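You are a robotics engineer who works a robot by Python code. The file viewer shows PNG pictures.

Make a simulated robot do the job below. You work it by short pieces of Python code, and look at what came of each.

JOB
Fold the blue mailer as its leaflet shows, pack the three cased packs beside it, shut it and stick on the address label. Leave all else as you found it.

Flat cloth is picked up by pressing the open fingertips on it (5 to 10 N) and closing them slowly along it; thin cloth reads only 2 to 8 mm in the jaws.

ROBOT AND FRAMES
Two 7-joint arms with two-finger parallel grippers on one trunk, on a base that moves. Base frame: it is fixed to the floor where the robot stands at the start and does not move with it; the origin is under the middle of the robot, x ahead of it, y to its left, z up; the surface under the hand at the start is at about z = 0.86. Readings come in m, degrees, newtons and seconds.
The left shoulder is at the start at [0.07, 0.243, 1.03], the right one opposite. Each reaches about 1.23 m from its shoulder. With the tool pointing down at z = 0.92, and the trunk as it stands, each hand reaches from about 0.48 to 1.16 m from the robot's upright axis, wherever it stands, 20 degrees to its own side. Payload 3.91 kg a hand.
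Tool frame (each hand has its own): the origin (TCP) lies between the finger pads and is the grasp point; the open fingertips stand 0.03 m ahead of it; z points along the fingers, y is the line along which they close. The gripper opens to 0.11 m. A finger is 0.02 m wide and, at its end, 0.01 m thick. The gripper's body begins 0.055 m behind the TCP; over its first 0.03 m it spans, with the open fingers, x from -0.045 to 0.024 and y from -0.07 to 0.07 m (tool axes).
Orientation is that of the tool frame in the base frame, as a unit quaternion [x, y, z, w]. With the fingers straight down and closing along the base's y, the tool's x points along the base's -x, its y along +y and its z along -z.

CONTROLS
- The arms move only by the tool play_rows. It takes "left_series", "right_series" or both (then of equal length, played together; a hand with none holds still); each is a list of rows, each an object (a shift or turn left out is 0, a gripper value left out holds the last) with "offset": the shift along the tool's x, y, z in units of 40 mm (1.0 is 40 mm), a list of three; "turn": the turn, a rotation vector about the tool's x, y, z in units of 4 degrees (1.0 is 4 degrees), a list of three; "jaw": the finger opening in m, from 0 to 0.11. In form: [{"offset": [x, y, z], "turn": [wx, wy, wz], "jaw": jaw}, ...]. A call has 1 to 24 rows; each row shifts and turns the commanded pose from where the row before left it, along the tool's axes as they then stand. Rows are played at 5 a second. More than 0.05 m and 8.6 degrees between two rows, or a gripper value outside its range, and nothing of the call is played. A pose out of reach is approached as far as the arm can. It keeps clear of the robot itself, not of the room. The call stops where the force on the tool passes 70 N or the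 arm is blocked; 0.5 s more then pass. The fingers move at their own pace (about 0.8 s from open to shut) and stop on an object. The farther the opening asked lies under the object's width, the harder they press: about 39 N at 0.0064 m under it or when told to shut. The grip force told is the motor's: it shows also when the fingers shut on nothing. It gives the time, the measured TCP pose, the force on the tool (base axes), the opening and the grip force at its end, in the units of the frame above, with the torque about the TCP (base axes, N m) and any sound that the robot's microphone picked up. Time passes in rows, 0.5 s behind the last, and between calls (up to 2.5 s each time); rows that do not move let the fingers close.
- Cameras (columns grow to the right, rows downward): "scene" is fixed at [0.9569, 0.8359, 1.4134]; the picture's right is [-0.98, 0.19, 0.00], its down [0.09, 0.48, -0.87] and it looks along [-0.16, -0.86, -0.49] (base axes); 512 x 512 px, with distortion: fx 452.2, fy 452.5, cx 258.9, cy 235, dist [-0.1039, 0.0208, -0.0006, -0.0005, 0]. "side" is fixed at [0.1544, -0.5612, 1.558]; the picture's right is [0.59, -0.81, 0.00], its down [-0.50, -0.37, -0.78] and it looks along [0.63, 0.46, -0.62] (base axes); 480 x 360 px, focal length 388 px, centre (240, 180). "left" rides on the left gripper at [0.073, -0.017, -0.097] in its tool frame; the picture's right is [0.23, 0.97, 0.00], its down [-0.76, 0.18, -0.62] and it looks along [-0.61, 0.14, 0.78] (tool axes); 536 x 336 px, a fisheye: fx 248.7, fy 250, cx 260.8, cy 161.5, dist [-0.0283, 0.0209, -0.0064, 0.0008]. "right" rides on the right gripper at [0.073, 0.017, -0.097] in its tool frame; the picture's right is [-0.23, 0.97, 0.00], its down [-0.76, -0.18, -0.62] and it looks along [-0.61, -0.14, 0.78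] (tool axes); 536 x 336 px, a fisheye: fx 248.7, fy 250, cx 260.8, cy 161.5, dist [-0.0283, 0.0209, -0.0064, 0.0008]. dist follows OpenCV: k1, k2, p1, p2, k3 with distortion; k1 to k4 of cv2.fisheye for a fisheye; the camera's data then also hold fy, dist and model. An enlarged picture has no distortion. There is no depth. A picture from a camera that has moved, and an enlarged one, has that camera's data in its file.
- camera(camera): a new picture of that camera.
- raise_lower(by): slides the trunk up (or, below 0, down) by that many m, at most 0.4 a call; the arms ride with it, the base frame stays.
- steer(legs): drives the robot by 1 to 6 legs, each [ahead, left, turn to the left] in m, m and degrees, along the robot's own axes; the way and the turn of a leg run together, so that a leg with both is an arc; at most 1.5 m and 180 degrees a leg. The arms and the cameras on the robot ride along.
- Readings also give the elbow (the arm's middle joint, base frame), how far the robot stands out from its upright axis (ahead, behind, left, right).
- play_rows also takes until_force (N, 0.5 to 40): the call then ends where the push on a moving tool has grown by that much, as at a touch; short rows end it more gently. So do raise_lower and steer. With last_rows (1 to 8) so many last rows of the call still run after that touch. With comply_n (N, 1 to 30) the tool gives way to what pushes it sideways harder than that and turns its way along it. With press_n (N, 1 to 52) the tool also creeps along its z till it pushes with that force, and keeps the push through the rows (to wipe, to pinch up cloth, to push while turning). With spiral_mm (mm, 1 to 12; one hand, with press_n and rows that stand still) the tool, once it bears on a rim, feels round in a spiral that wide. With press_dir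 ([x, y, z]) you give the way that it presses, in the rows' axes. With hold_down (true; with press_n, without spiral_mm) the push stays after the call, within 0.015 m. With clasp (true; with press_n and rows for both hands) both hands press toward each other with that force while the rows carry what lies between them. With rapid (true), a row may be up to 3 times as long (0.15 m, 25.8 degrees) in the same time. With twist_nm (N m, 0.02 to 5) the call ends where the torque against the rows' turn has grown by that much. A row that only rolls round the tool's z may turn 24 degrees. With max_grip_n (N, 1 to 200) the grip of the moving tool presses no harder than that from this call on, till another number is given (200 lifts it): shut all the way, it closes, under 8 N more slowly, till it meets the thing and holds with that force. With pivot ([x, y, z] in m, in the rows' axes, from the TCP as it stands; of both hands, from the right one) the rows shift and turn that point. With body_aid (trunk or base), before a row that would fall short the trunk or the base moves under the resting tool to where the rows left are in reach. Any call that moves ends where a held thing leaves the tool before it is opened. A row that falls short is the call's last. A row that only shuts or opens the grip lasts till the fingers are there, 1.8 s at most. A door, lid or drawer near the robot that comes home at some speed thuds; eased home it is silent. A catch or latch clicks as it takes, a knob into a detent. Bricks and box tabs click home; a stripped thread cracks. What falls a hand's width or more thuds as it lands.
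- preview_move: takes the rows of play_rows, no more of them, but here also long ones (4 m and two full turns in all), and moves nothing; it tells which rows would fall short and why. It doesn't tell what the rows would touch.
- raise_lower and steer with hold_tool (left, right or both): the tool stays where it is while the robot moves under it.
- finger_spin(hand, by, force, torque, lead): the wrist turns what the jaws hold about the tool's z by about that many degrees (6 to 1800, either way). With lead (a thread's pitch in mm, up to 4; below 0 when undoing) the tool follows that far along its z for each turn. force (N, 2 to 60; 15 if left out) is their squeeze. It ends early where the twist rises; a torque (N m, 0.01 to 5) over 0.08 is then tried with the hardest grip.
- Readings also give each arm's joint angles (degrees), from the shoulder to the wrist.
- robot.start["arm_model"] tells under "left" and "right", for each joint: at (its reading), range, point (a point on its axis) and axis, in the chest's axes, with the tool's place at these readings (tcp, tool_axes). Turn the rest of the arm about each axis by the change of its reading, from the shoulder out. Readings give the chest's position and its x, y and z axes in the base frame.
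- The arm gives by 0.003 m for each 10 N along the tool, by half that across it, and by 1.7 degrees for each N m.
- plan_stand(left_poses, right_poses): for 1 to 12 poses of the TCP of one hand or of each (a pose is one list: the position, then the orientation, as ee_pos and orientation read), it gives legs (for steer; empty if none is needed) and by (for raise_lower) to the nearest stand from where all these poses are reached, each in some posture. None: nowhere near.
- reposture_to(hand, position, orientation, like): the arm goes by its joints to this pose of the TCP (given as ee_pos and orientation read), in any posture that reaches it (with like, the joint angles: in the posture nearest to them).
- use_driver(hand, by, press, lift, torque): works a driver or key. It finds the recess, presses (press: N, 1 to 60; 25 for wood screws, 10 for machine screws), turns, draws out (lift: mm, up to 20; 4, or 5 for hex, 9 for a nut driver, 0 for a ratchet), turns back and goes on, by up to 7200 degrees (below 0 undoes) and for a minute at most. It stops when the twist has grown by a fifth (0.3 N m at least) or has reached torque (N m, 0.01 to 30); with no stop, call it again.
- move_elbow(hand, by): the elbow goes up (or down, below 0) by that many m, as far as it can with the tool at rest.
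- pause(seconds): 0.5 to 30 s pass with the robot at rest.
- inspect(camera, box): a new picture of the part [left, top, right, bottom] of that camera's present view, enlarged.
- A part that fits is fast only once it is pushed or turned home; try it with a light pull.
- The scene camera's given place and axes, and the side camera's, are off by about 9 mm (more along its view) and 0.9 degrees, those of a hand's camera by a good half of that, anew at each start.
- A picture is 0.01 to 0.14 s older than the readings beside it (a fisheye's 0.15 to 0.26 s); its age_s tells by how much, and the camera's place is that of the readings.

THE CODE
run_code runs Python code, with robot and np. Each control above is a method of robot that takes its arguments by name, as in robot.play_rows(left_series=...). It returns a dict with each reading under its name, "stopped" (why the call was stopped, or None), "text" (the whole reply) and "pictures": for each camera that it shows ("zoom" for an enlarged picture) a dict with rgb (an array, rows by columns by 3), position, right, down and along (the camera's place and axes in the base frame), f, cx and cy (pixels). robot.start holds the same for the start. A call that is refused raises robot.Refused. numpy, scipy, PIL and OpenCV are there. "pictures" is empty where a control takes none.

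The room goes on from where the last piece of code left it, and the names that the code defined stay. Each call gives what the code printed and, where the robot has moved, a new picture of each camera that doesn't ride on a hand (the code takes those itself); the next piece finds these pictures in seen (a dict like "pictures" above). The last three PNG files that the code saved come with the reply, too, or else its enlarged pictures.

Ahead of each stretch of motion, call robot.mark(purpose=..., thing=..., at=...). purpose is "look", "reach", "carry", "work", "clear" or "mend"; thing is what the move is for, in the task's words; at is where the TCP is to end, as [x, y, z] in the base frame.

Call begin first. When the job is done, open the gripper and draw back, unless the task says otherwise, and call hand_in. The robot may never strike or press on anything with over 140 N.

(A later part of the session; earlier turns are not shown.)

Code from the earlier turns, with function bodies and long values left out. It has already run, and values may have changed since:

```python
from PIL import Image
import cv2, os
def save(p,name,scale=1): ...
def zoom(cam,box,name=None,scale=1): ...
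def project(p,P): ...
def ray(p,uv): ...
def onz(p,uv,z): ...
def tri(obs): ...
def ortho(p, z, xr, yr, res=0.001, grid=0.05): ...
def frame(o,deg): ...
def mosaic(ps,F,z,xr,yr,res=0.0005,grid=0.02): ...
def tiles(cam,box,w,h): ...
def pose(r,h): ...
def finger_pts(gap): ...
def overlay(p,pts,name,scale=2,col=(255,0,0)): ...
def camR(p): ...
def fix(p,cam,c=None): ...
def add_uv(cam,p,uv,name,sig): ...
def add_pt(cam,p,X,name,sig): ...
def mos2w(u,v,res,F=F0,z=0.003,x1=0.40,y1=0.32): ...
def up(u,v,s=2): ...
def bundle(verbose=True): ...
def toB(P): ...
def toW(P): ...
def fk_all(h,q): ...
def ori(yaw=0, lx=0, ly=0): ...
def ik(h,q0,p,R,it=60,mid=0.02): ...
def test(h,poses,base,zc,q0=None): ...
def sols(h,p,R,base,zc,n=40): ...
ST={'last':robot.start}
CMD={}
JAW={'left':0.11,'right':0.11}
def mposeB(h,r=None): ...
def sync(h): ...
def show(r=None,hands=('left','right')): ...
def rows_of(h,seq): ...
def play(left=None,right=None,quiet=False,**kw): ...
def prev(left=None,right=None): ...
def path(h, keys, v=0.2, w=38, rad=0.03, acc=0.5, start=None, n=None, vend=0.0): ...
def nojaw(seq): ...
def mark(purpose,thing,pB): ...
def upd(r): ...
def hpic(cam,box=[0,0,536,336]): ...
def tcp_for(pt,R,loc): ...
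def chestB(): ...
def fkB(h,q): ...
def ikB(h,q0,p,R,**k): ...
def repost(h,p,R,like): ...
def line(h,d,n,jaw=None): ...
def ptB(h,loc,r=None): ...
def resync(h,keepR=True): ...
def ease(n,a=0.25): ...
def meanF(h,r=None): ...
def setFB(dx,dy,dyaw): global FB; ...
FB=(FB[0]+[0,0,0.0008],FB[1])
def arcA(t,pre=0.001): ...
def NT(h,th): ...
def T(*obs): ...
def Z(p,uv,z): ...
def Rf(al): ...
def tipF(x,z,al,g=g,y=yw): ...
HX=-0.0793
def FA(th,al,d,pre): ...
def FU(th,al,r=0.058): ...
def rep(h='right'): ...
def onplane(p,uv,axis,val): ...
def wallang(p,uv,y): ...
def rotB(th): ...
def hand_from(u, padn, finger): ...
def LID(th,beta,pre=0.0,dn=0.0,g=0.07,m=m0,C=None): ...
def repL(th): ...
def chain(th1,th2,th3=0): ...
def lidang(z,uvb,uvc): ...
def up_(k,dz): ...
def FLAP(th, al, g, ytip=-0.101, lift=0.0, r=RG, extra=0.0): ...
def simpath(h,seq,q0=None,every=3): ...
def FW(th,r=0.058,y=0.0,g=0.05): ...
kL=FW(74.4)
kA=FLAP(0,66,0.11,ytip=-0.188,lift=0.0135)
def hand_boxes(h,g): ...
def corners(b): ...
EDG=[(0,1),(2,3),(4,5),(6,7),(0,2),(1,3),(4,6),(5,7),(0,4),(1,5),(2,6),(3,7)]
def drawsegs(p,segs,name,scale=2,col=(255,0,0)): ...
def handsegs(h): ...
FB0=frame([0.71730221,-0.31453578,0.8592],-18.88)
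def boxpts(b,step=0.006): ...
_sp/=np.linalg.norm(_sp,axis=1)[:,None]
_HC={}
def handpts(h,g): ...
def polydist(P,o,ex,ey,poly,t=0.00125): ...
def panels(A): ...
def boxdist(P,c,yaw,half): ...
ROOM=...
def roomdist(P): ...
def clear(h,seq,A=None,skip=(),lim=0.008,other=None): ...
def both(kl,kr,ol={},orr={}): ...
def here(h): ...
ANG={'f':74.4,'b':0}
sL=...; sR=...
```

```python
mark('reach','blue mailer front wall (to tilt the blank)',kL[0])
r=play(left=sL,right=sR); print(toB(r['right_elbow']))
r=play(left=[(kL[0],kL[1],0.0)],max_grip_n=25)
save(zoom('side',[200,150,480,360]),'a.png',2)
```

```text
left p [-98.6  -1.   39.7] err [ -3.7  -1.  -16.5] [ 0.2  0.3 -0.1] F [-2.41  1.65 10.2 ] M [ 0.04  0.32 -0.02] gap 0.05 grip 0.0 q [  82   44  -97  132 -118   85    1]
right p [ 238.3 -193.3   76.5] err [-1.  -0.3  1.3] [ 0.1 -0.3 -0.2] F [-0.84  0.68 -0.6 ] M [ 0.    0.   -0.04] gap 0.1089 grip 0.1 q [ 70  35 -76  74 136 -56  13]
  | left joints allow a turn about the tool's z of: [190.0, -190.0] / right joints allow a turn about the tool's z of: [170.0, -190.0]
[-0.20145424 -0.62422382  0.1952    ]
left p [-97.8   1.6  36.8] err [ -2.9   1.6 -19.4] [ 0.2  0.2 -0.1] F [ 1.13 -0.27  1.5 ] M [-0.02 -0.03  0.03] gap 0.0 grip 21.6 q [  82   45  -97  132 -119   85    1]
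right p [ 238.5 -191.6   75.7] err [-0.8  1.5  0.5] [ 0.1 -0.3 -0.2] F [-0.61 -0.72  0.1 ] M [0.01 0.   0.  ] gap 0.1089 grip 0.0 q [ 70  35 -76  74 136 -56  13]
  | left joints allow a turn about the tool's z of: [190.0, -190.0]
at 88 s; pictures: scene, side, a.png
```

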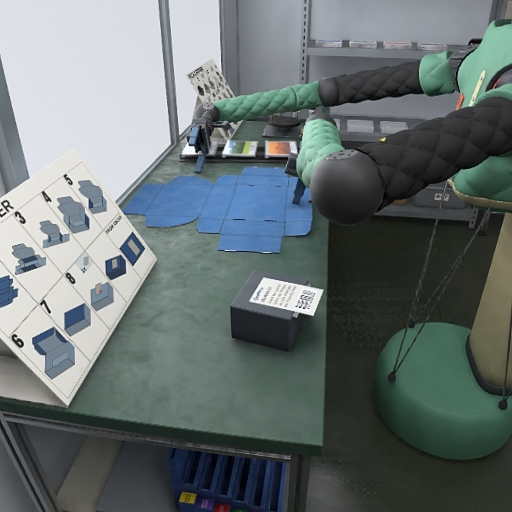

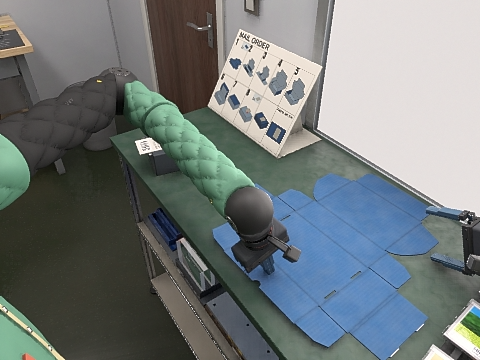

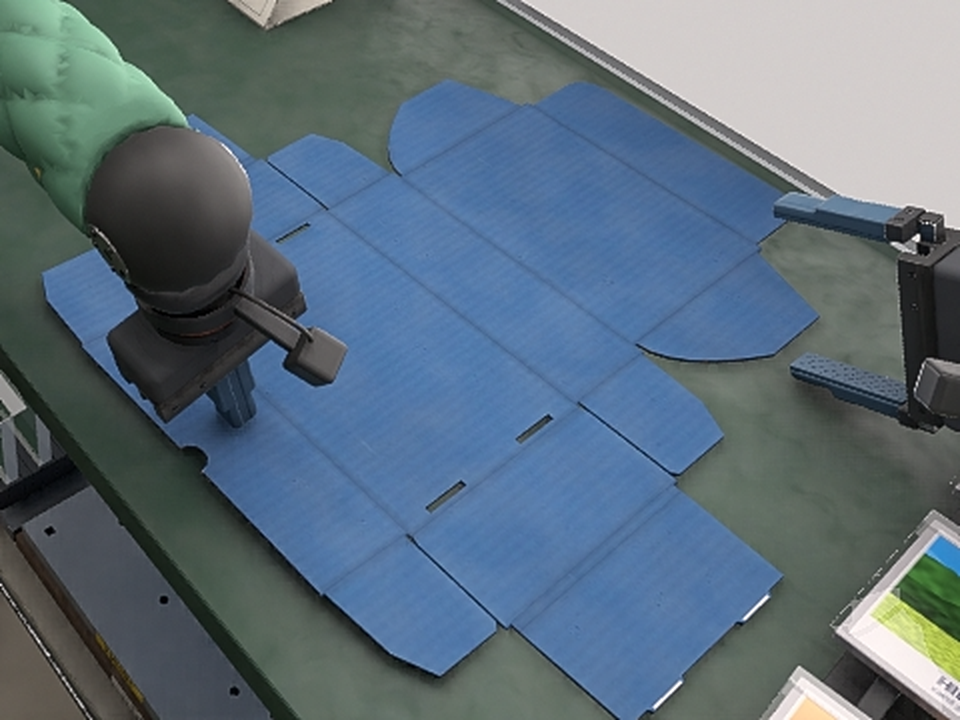

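```python
sync('left')
zS=hpic('side',[270,215,420,330]); save(zS,'a.png',2)
zA=hpic('scene',[215,155,325,265]); save(zA,'b.png',2)
Ts=[fix(p,'side') for p in tiles('side',[195,165,450,360],96,72)]
m=mosaic(Ts,FB,0.0012,(-0.19,0.42),(-0.3,0.3),0.0005); save(m,'c.png')
```

```text
at 88 s; pictures: a.png, b.png, c.png
```

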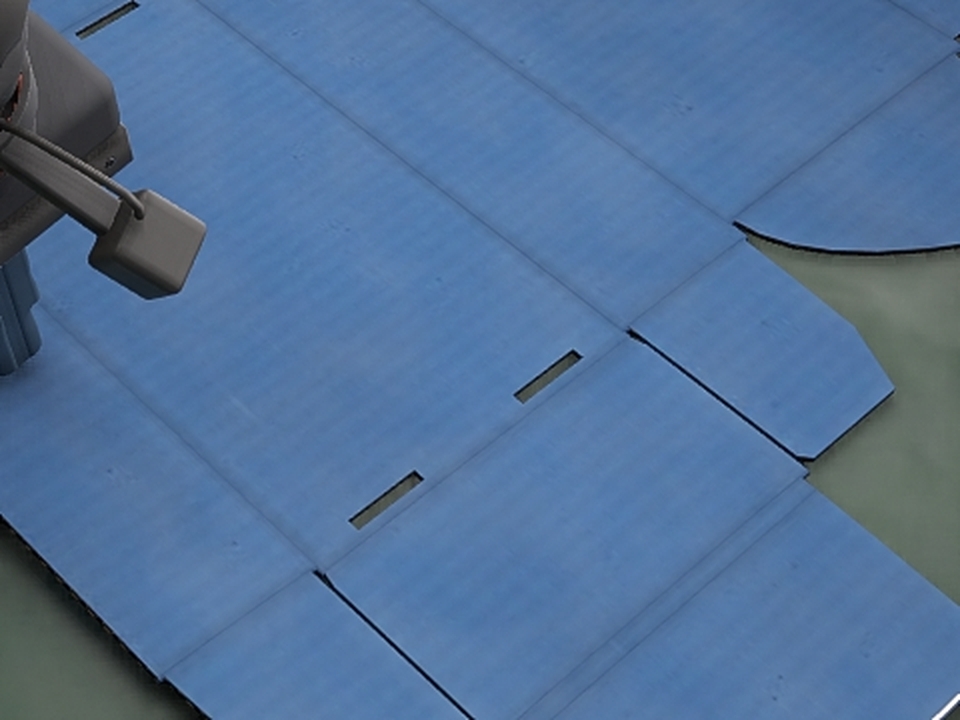

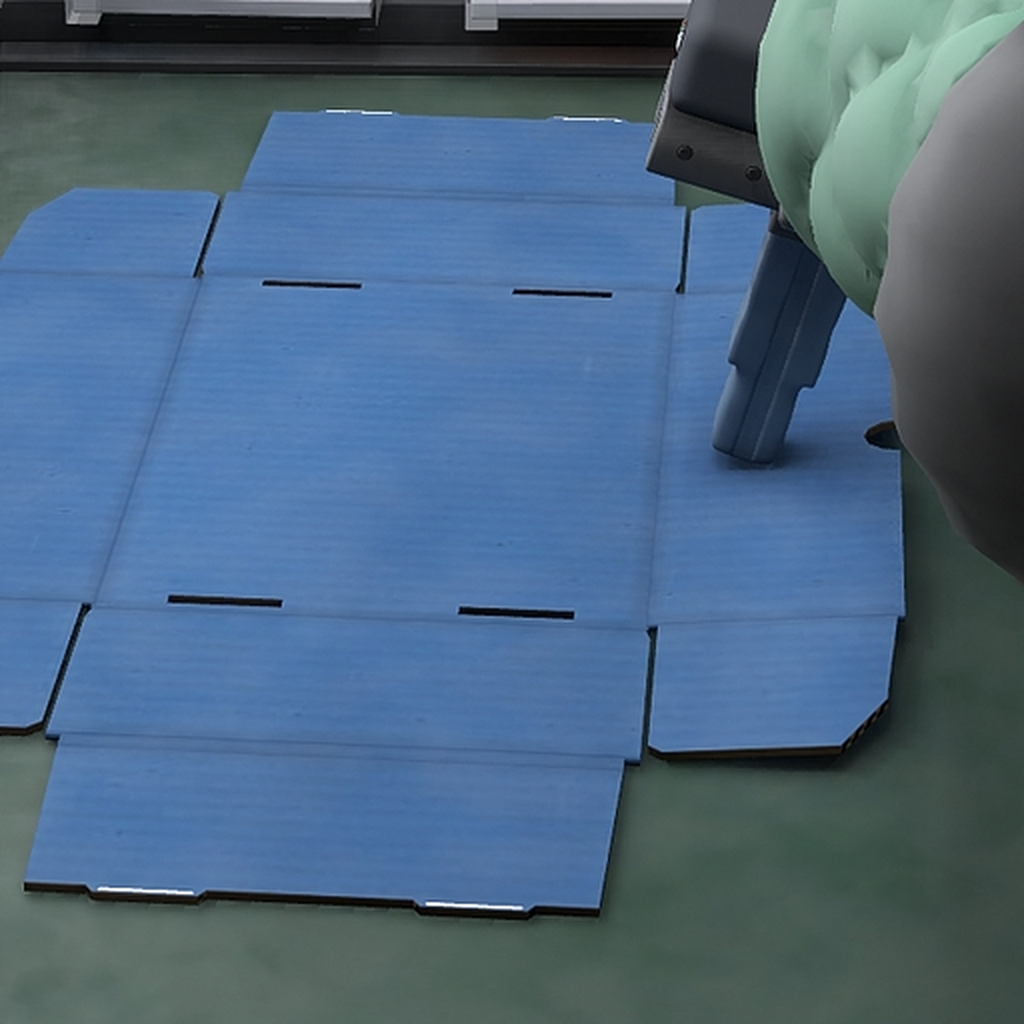

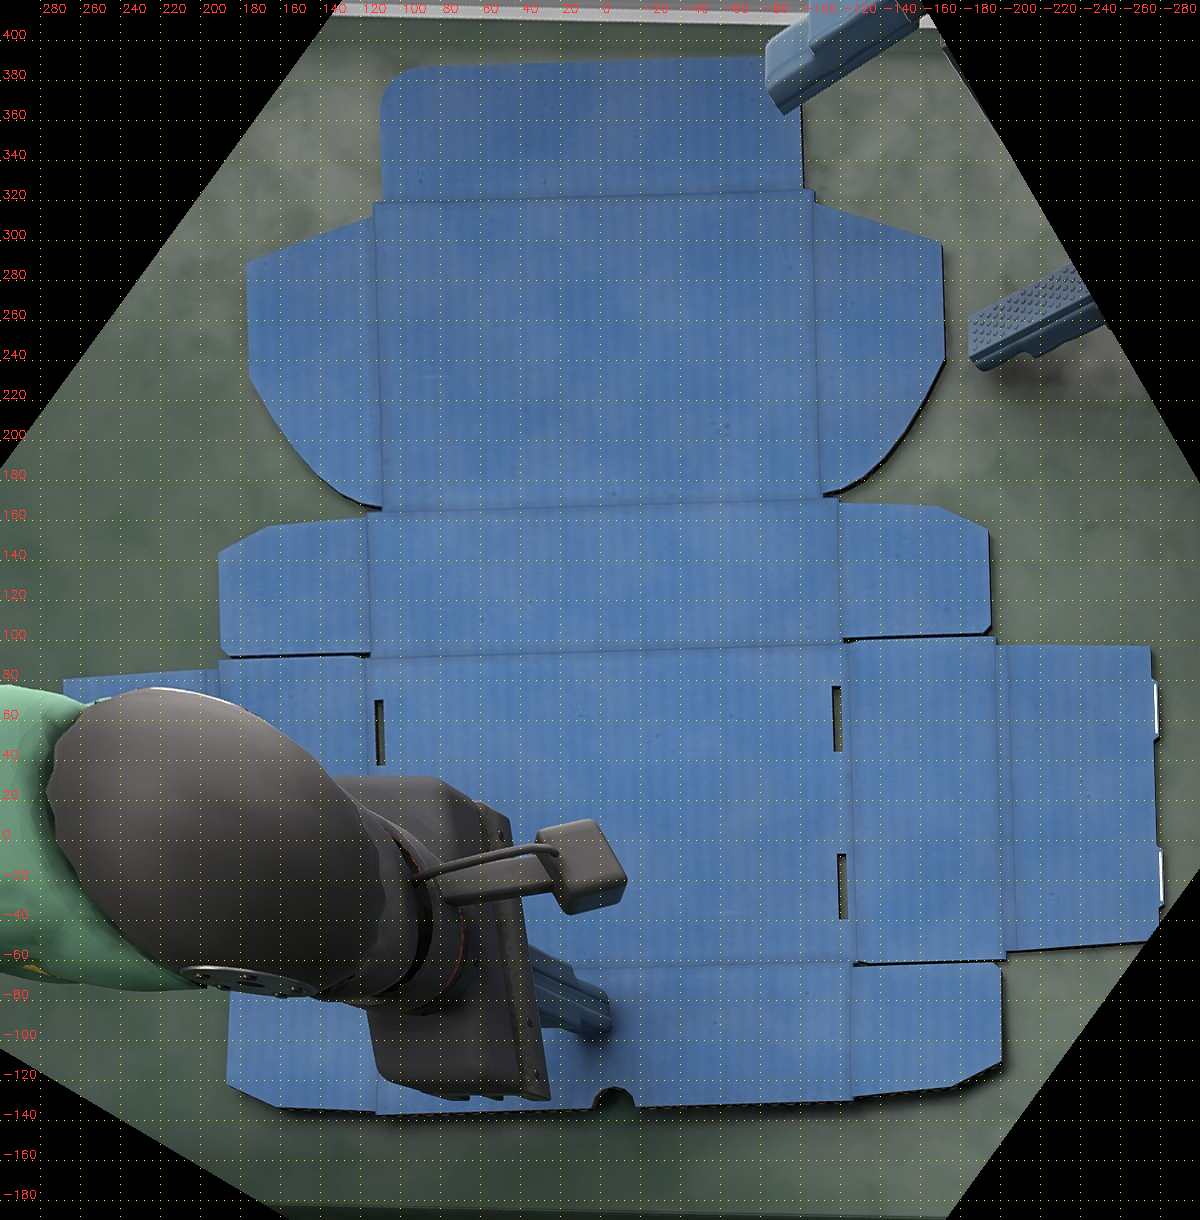

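```python
setFB(0.0153,-0.0052,1.7)
p,R=CMD['left']; print(p)
tg=np.array([-0.088,0.0,0.112])
mark('mend','blue mailer front wall',tg)
s=path('left',[(p+[0.018,-0.003,0.03],R,0.0),(tg,FW(74.4)[1],0.0)],v=0.12,rad=0.02)
r=play(left=nojaw(s))
zA=hpic('scene',[235,165,335,265]); save(zA,'a.png',2)
```

```text
[-0.11287576  0.01015947  0.0368    ]
left p [-87.8  -0.3 111.2] err [ 0.2 -0.3 -0.8] [-0.1 -0.3 -0.1] F [-0.08 -0.44 -0.2 ] M [-0.01 -0.02  0.  ] gap 0.0 grip 21.3 q [  88   44  -92  130 -110   88    0]
right p [ 218.  -193.1   75.2] err [-0.4  1.3 -0. ] [ 0.1 -0.3 -0.2] F [-0.4   1.03 -0.3 ] M [-0.02  0.    0.  ] gap 0.1089 grip 0.0 q [ 70  36 -76  74 136 -56  13]
  | left joints allow a turn about the tool's z of: [180.0, -180.0]
at 90 s; pictures: scene, side, a.png
```

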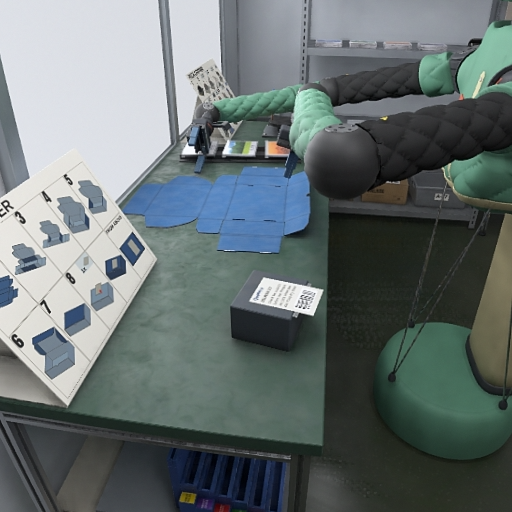

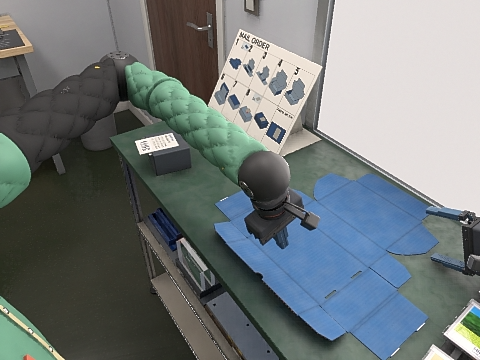

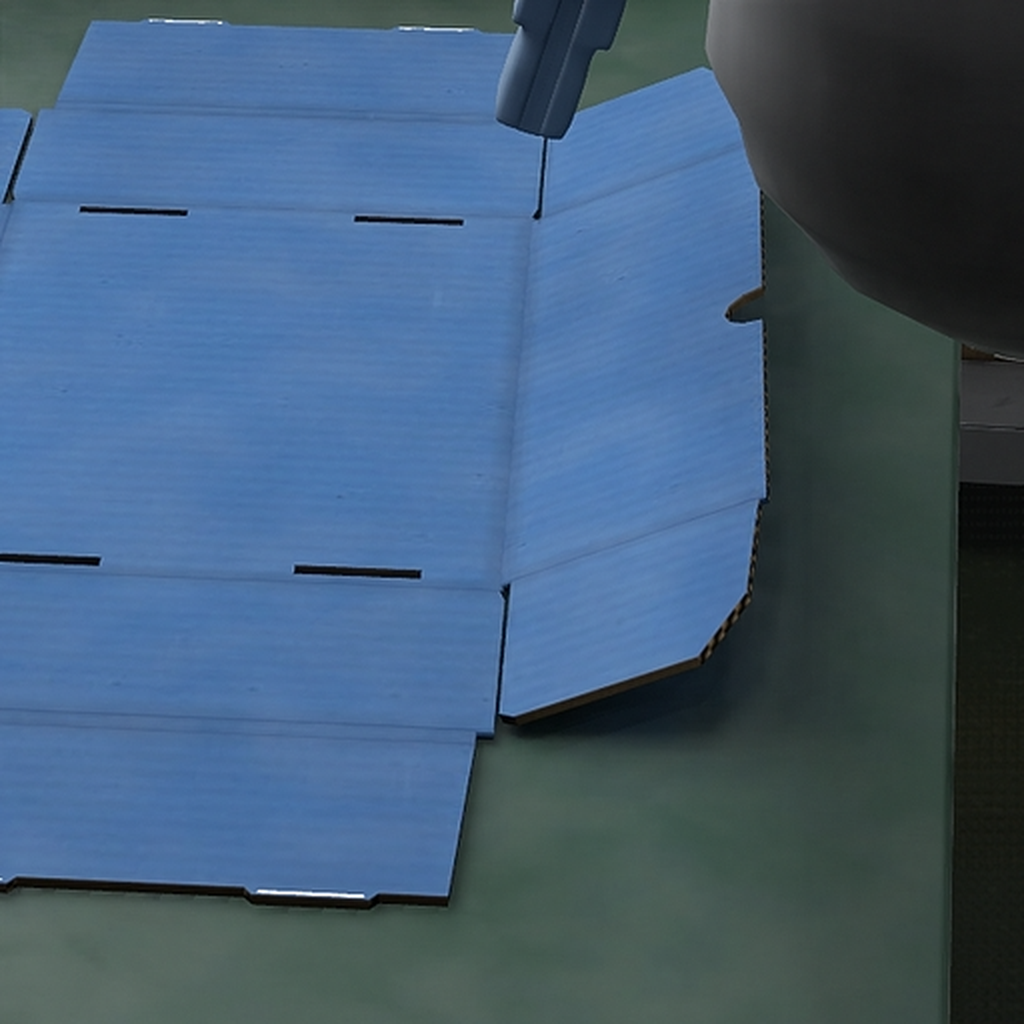

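```python
print(wallang(zA,(764,496),0.118))
for n,uv in (('LN',(357,571)),('RN',(409,220)),('RF',(133,211))): print(n,Z(zA,uv,1.2))
```

```text
(array([-144.1,  118. ,   29.7]), np.float64(23.87728247142347), np.float64(0.0709186835070664))
LN [-40.5 113.7   1.2]
RN [ -40.5 -114.1    1.2]
RF [  43.5 -113.8    1.2]
at 90 s; pictures: none, as the robot has not moved
```

```python
setFB(0.0014,0,0); sync('left'); JAW['left']=0.0
yG=-0.028
def FP(th,rt,lean,g,off=0.0,y=yG,H=(0,0)):
    # tips at radius rt on the front wall's mid-plane (off: shift along the wall's inner normal)
    t=np.radians(th); R=ori(90,-lean,0)
    c=np.array([HX+H[0]-rt*np.cos(t)+off*np.sin(t),y,0.0003+H[1]+rt*np.sin(t)+off*np.cos(t)])
    return (tcp_for(c,R,[0,0,0.03]),R,g)
ANG={'f':24,'b':0}
kG=FP(24,0.047,62,0.022,0.0045)
sL=path('left',[(np.array([-0.165,-0.018,0.098]),ori(90,-48,0),0.022),FP(24,0.088,62,0.022,0.003),kG],v=[0.15,0.12,0.08],rad=[0.03,0.015])
clear('left',sL,ANG,lim=0.007); prev(left=sL); simpath('left',sL,every=5);
```

```text
clear left {'f/fing': (np.float64(3.5), 11), 'f/tip': (np.float64(3.5), 11), 'table/tip': (np.float64(5.5), 11)}
preview: left hand would fall short: row 7 (row 7: joint 4 at its end (1 is at the shoulder); short by 0.019 m and 6.0 degrees; another posture of the arm reaches the last pose; with body_aid the robot looks for a place from which the rows are in reach)
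0 [-92.  -1. 111.] [  89   43  -95  130 -112   86    1] err 0 0 elb [-0.18  0.5   0.33] wr [-0.15 -0.    0.29]
5 [-162.  -18.   93.] [  94   35 -113  144 -149   97   27] err 1 0 elb [-0.14  0.44  0.36] wr [-0.3  -0.02  0.22]
6 [-175.  -23.   76.] [  95   30 -121  144 -157  101   34] err 7 1 elb [-0.13  0.4   0.36] wr [-0.32 -0.02  0.18]
10 [-149.  -28.   39.] [ 103   20 -136  140 -162  100   49] err 0 0 elb [-0.1   0.31  0.43] wr [-0.32 -0.03  0.13]
11 [-147.  -28.   38.] [ 104   19 -137  140 -162   99   49] err 0 0 elb [-0.1   0.3   0.43] wr [-0.31 -0.03  0.13]
at 90 s; pictures: scene, side
```

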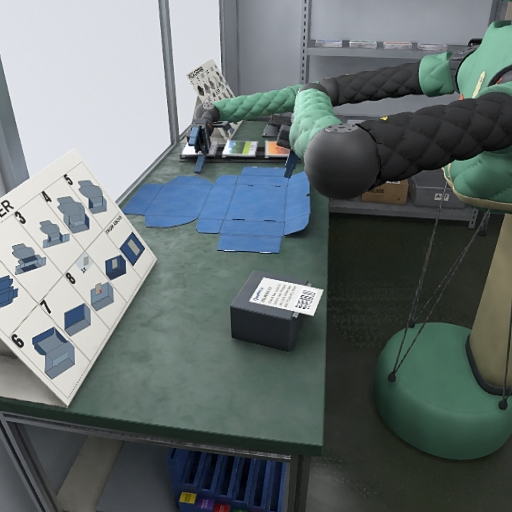

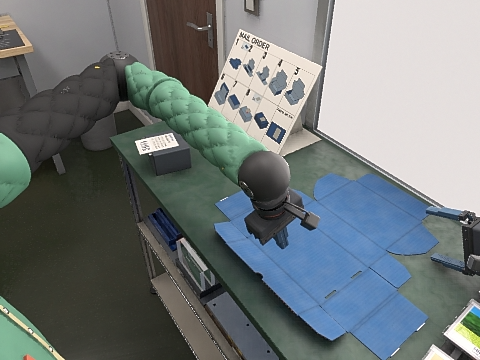

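```python
yG=-0.055
def FP(th,rt,lean,g,off=0.0,H=(0,0),y=None):
    y=yG if y is None else y
    t=np.radians(th); R=ori(90,-lean,0)
    c=np.array([HX+H[0]-rt*np.cos(t)+off*np.sin(t),y,0.0003+H[1]+rt*np.sin(t)+off*np.cos(t)])
    return (tcp_for(c,R,[0,0,0.03]),R,g)
kG=FP(24,0.046,53,0.028,0.0030)
sL=path('left',[(np.array([-0.140,-0.04,0.094]),ori(90,-36,0),0.028),FP(24,0.080,48,0.028,0.005),kG],v=[0.15,0.12,0.08],rad=[0.03,0.012])
clear('left',sL,ANG,lim=0.007); prev(left=sL); simpath('left',sL,every=3);
```

```text
clear left {'f/fing': (np.float64(3.8), 9), 'f/tip': (np.float64(3.8), 9), 'table/tip': (np.float64(3.1), 9)}
preview: every row is in reach
0 [-92.  -3. 110.] [  89   43  -95  130 -112   86    2] err 0 0 elb [-0.18  0.5   0.33] wr [-0.15 -0.    0.29]
3 [-134.  -35.   94.] [  92   37 -105  138 -132   90   18] err 0 0 elb [-0.15  0.45  0.35] wr [-0.24 -0.03  0.25]
6 [-164.  -55.   52.] [  95   27 -119  140 -151   97   34] err 0 0 elb [-0.11  0.37  0.36] wr [-0.31 -0.05  0.18]
9 [-144.  -55.   40.] [  98   24 -125  138 -154   95   39] err 0 0 elb [-0.11  0.35  0.39] wr [-0.3  -0.05  0.15]
at 90 s; pictures: scene, side
```

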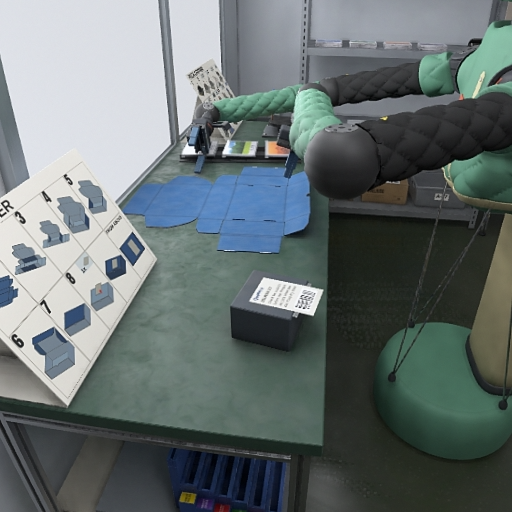

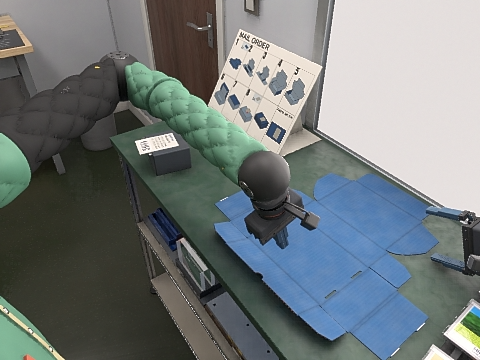

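```python
kA=FLAP(0,68,0.11,ytip=-0.186,lift=0.0128)
sR=path('right',[kA],n=len(sL))
clear('right',sR,ANG,lim=0.007)
mark('reach','blue mailer front wall',kG[0])
play(left=sL,right=sR)
k1=FP(37,0.047,53,0.0)
s=path('left',[k1],n=4); s=[(a,b,j) for (a,b,_),j in zip(s,(0.018,0.008,0.0,0.0))]
r=play(left=s+[s[-1]]*2,max_grip_n=200)
save(zoom('scene',[255,165,340,250]),'a.png',2); save(zoom('left',[120,60,420,240]),'b.png',2)
```

```text
clear right {'table/tip': (np.float64(3.3), 9)}
left p [-144.5  -54.5   40.4] err [-0.4  0.5  0.6] [ 0.   0.2 -0. ] F [-0.76  0.82  0.4 ] M [-0.   -0.02 -0.02] gap 0.0279 grip 0.0 q [  88   30 -116  139 -159  100   29]
right p [ 238.6 -192.7   75.5] err [-0.7  0.5  1.2] [-0.2 -0.2 -0.4] F [-0.45 -0.23 -0.2 ] M [0.   0.   0.06] gap 0.1089 grip 0.1 q [ 70  32 -74  68 138 -60  10]
  | left joints allow a turn about the tool's z of: [240.0, -150.0] / right joints allow a turn about the tool's z of: [170.0, -190.0]
left p [-141.8  -54.7   49. ] err [-1.   0.3  2.4] [ 0.  -0.1 -0.1] F [ 0.34 -0.84  0.8 ] M [-0.01 -0.04  0.08] gap 0.0024 grip 39.3 q [  89   30 -115  139 -158  100   28]
right p [ 238.9 -192.9   75.5] err [-0.4  0.3  1.2] [-0.2 -0.2 -0.4] F [ 0.04 -0.51  0.1 ] M [-0.01  0.02  0.  ] gap 0.1089 grip 0.1 q [ 70  32 -74  68 138 -60  10]
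  | left joints allow a turn about the tool's z of: [240.0, -150.0]
at 95 s; pictures: scene, side, a.png, b.png
```

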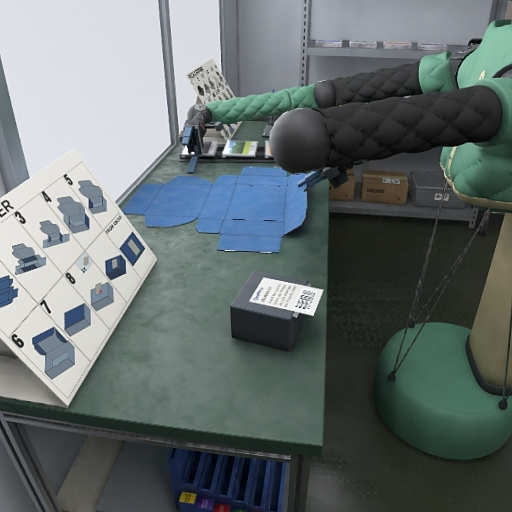

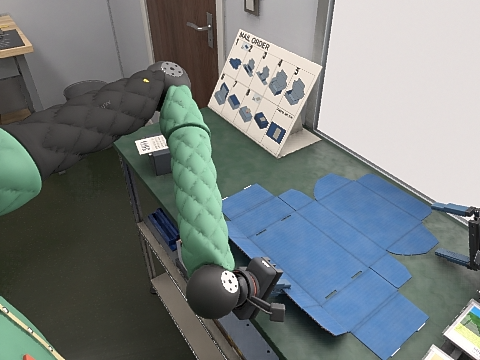

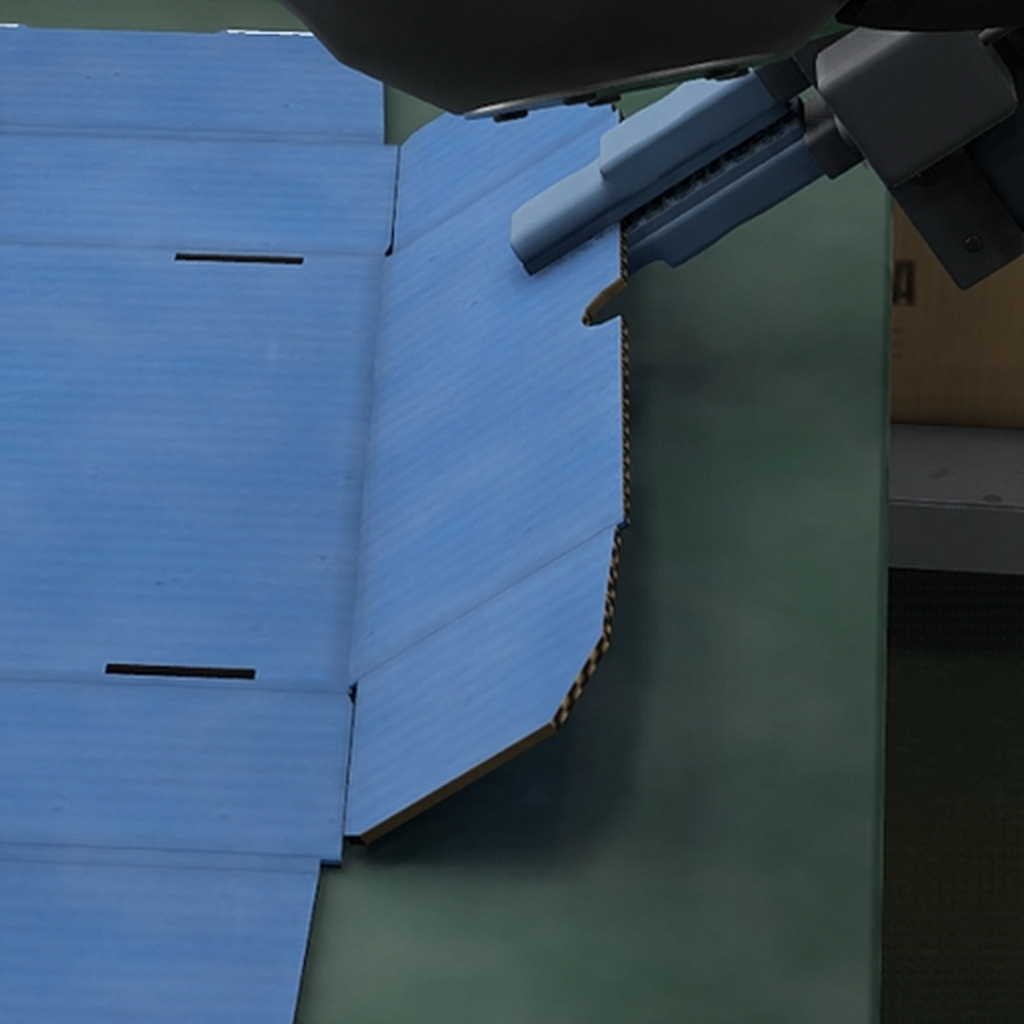

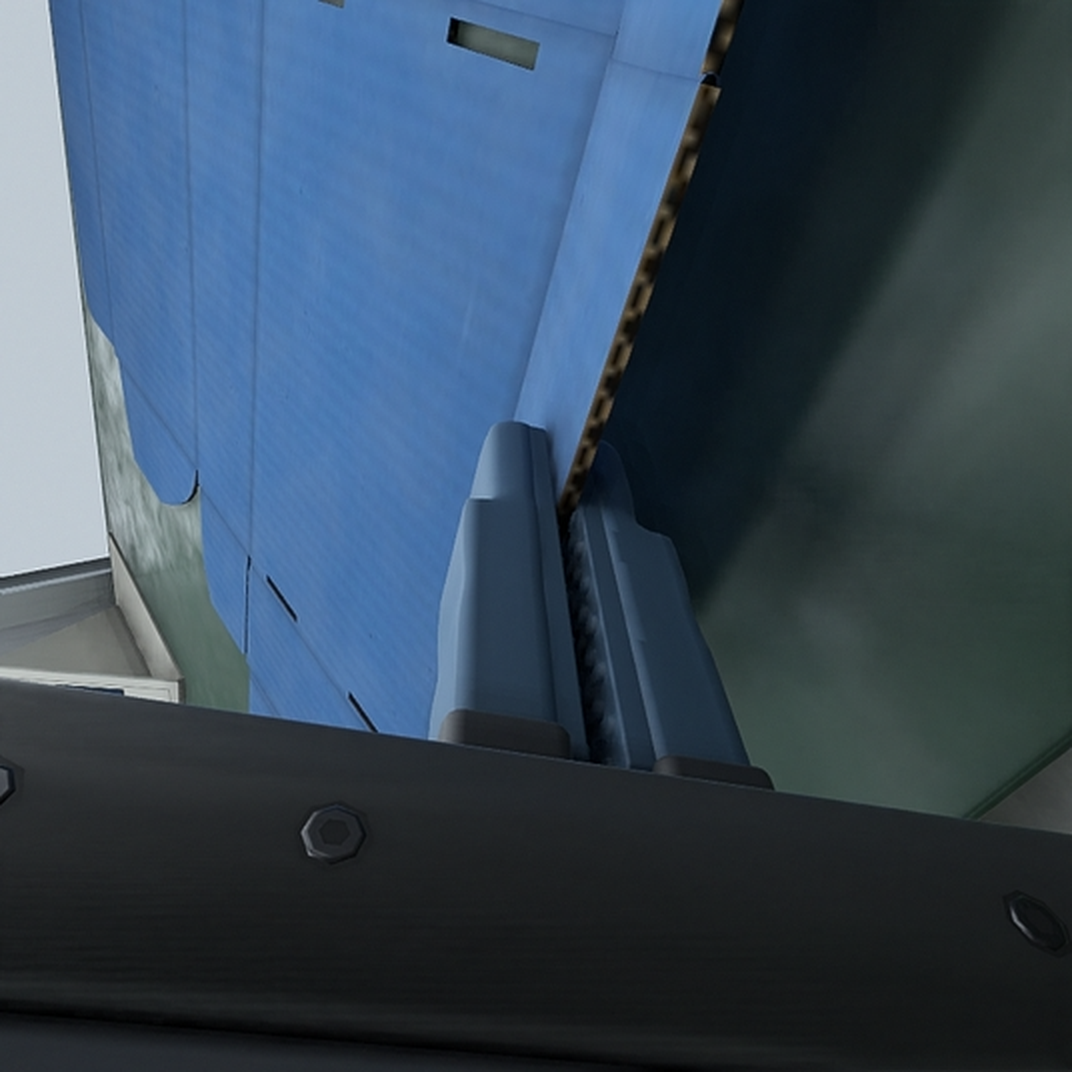

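```python
k2=FP(46,0.047,44,0.0,H=(0.002,0.103))
s=nojaw(path('left',[k2],v=0.12)); prev(left=s)
mark('work','blue mailer (tilt it to get under the lid)',k2[0])
r=play(left=s)
zR=hpic('right',[100,40,400,240]); save(zR,'a.png',2)
zS=hpic('side',[380,200,480,290]); save(zS,'b.png',2)
```

```text
preview: every row is in reach
left p [-130.3  -55.4  159.5] err [ 0.5 -0.4  0.8] [-0.2 -0.1 -0.1] F [ 0.45 -0.49 -0.4 ] M [-0.    0.04 -0.04] gap 0.0024 grip 39.1 q [  97   34 -103  141 -135   96   22]
right p [ 238.9 -192.4   75.2] err [-0.4  0.8  0.9] [-0.2 -0.2 -0.4] F [0.59 0.48 0.8 ] M [-0.01  0.01  0.01] gap 0.1089 grip 0.1 q [ 70  32 -74  68 138 -60  10]
  | left joints allow a turn about the tool's z of: [230.0, -180.0]
at 97 s; pictures: scene, side, a.png, b.png
```

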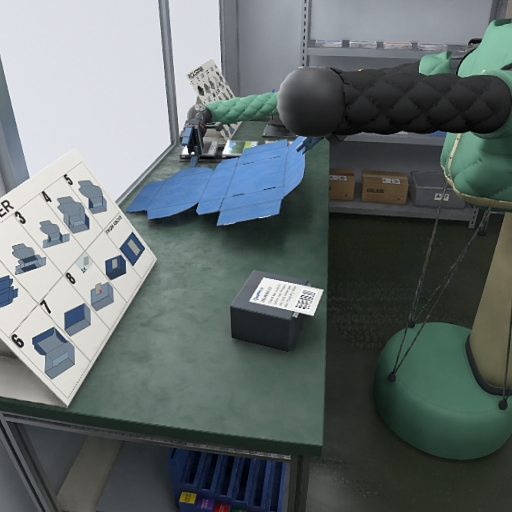

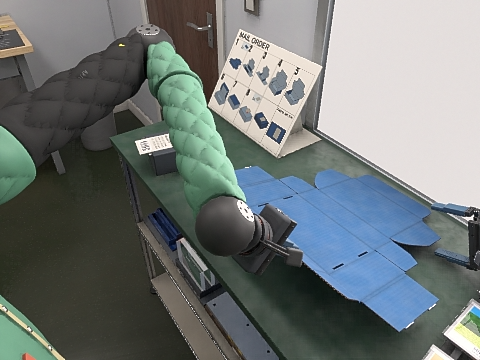

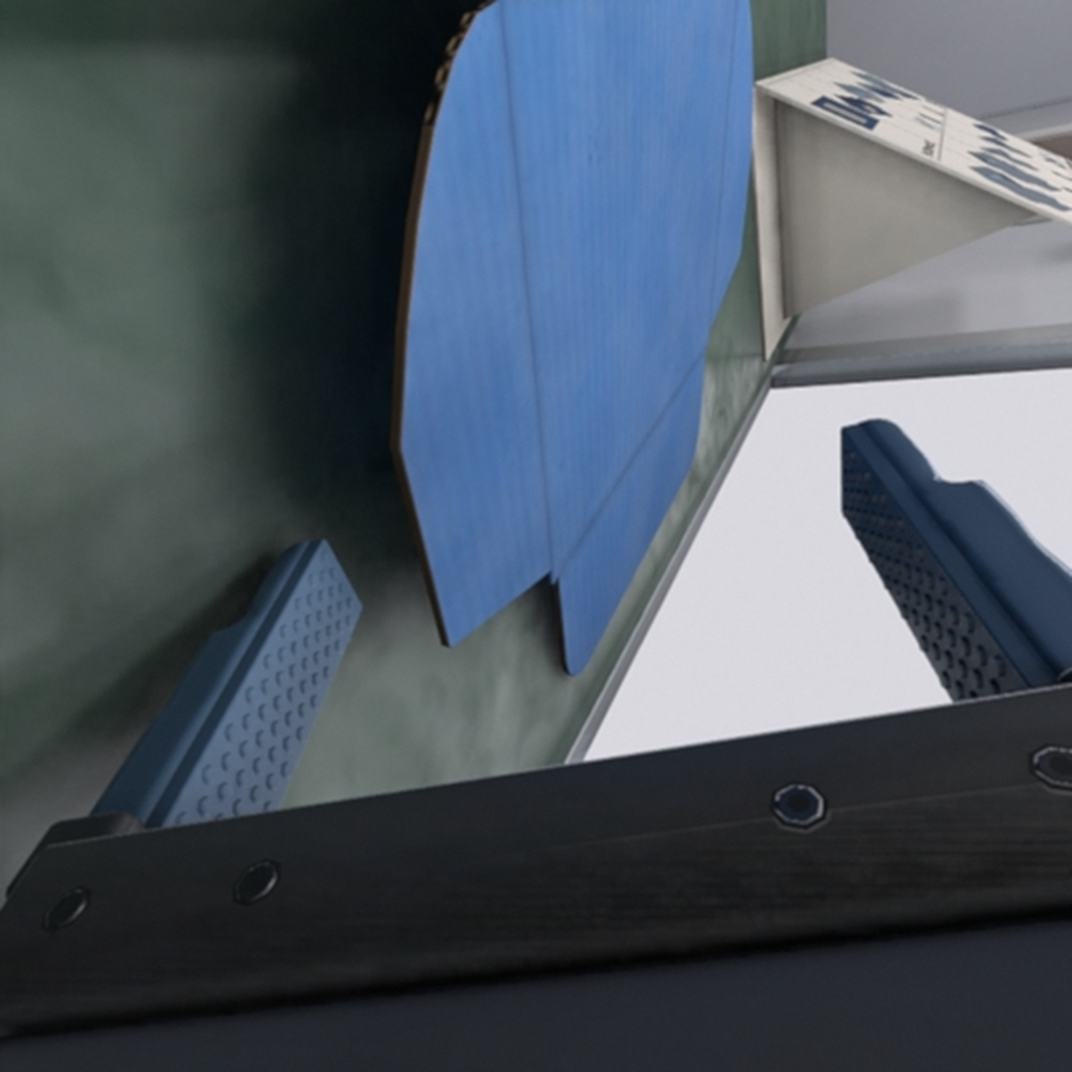

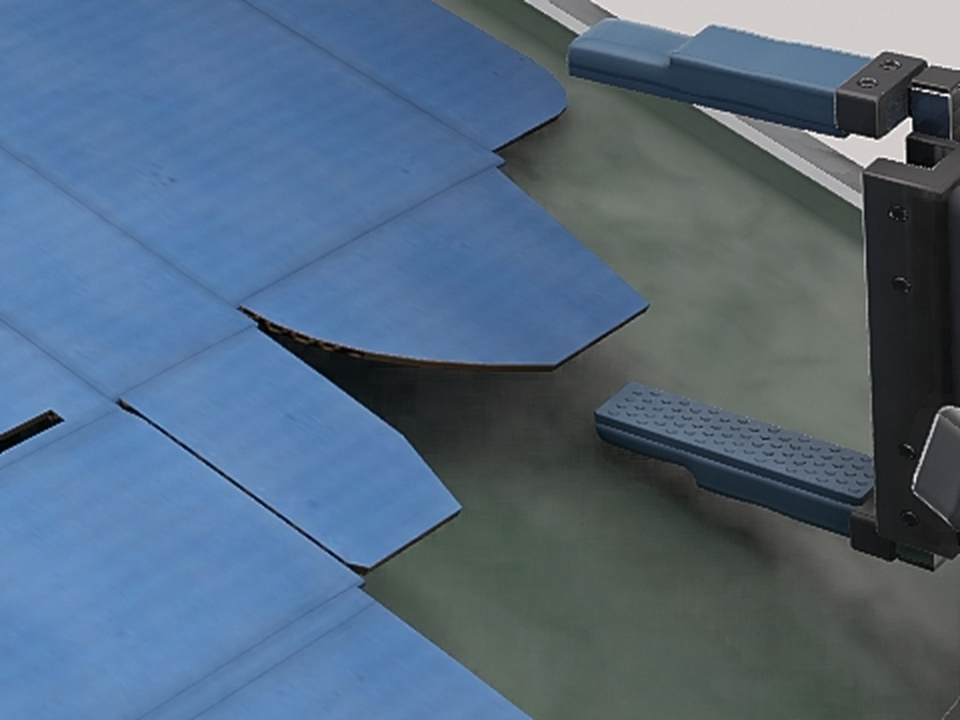

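```python
print(T((zR,(450,645)),(zS,(649,306))),T((zR,(401,445)),(zS,(556,365))))
kB=FLAP(0,77,0.11,ytip=-0.132,lift=0.0128)
s=path('right',[FLAP(0,72,0.11,ytip=-0.16,lift=0.0128),kB],v=0.08); clear('right',s,lim=0.012)
```

```text
(array([ 267.5, -176.8,   24.6]), array([0.7, 0.7])) (array([ 213.2, -176.3,   35.5]), array([0.7, 0.7]))
clear right {'table/fing': (np.float64(3.6), 5), 'table/tip': (np.float64(2.9), 4)}
at 97 s; pictures: none, as the robot has not moved
```

```python
mark('reach','blue mailer lid flap',kB[0])
play(right=nojaw(s),quiet=True)
Hx=-0.010
def FPa(th,H=(Hx,0.0)): return FP(th,0.047,90-th,0.0,H=H)
keys=[FPa(58,(-0.004,0.035)),FPa(72,(Hx,0.001))]+[FPa(t,(Hx,-0.0012)) for t in range(80,141,10)]
sL=nojaw(path('left',keys,v=0.12,w=36,rad=0.01))
clear('left',sL,other=here('right'),lim=0.02); prev(left=sL)
mark('work','blue mailer front wall',keys[-1][0])
r=play(left=sL+[sL[-1]]*3); print(meanF('left'))
zA=hpic('scene',[200,130,340,270]); save(zA,'a.png',2)
```

```text
clear left {}
preview: every row is in reach
left p [-30.7 -54.8  52.1] err [-0.4  0.2  3.5] [-0.1  0.2  0. ] F [-1.25  0.37  9.5 ] M [ 0.02  0.04 -0.05] gap 0.0023 grip 38.7 q [ 81  29 -94  91 -53 102 -22]
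right p [ 238.8 -148.6   73.5] err [-0.5  0.3  1.1] [-0.1 -0.4 -0. ] F [ 0.21 -0.36 -1.  ] M [ 0.04  0.01 -0.03] gap 0.1089 grip 0.4 q [ 65  28 -67  67 141 -60   7]
  | left joints allow a turn about the tool's z of: [150.0, -220.0]
[-1.72120659  0.30862256  9.91      ]
at 103 s; pictures: scene, side, a.png
```

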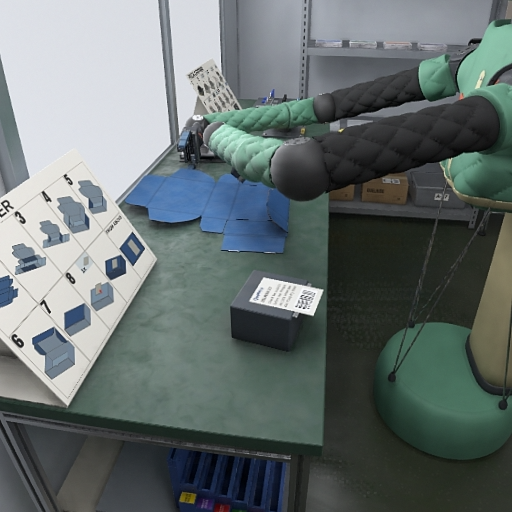

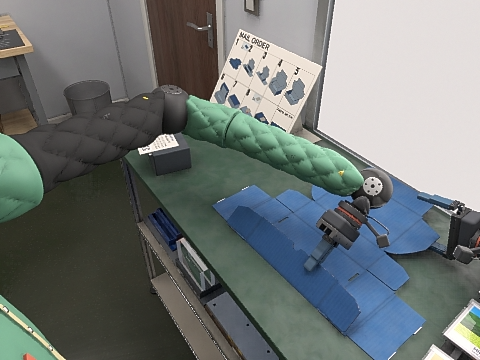

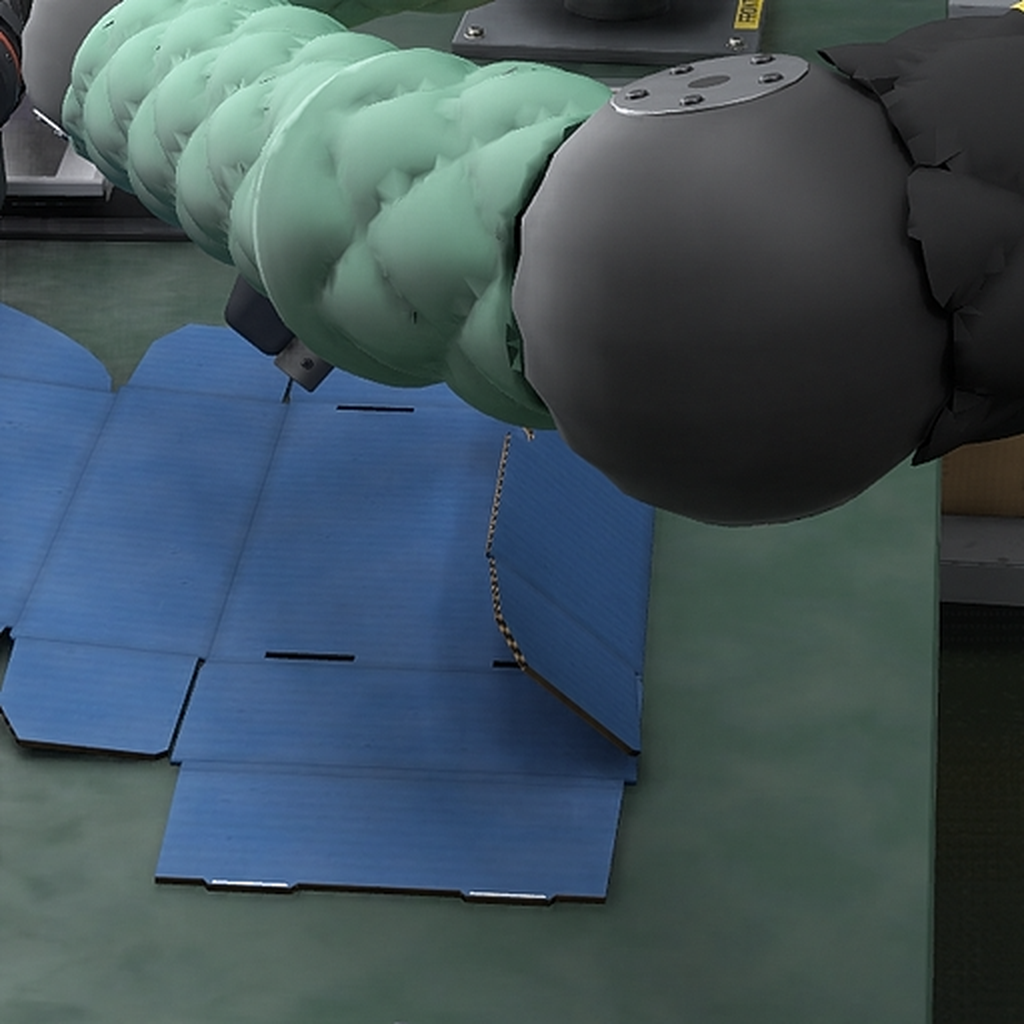

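```python
kk=[FPa(t,(Hx,0.0)) for t in (125,110,95,82)]
sL=nojaw(path('left',kk,v=0.12,w=38,rad=0.01))
mark('work','blue mailer front wall',kk[-1][0])
play(left=sL,quiet=True)
setFB(Hx,0,0)
def HOLD(z,y=-0.055,xin=0.012,g=0.11,lean=4):
    R=ori(90,lean,0); return (tcp_for([xin,y,z],R,[0,-g/2,0.03]),R,g)
JAW['left']=0.002
p,R=CMD['left']
sL=path('left',[(p+[-0.001,0,0],R,0.03),HOLD(0.014),HOLD(0.004)],v=0.1,rad=0.01)+[HOLD(0.0),HOLD(-0.003),HOLD(-0.005),HOLD(-0.005)]
mark('work','blue mailer base (hold down)',HOLD(0.002)[0])
r=play(left=sL)
Ts=[fix(p,'side') for p in tiles('side',[280,200,450,360],96,72)]
m=mosaic(Ts,FB,0.0012,(-0.12,0.32),(-0.3,0.15),0.0005); save(m,'a.png')
zA=hpic('scene',[215,165,325,275]); save(zA,'b.png',2)
```

```text
left p [-41.1 -55.1  35.2] err [-0.3 -0.1  6.4] [-0.3 -1.5  0.4] F [-1.21  2.77 14.9 ] M [ 0.15 -0.81  0.06] gap 0.1095 grip 0.0 q [ 88  35 -99 114 -94  81  -7]
right p [ 248.7 -148.2   73.6] err [-0.6  0.7  1.2] [-0.1 -0.4 -0. ] F [-0.78 -0.54 -0.7 ] M [-0.    0.01  0.02] gap 0.1089 grip 0.2 q [ 64  28 -67  67 140 -60   7]
  | left joints allow a turn about the tool's z of: [160.0, -180.0]
at 108 s; pictures: scene, side, a.png, b.png
```

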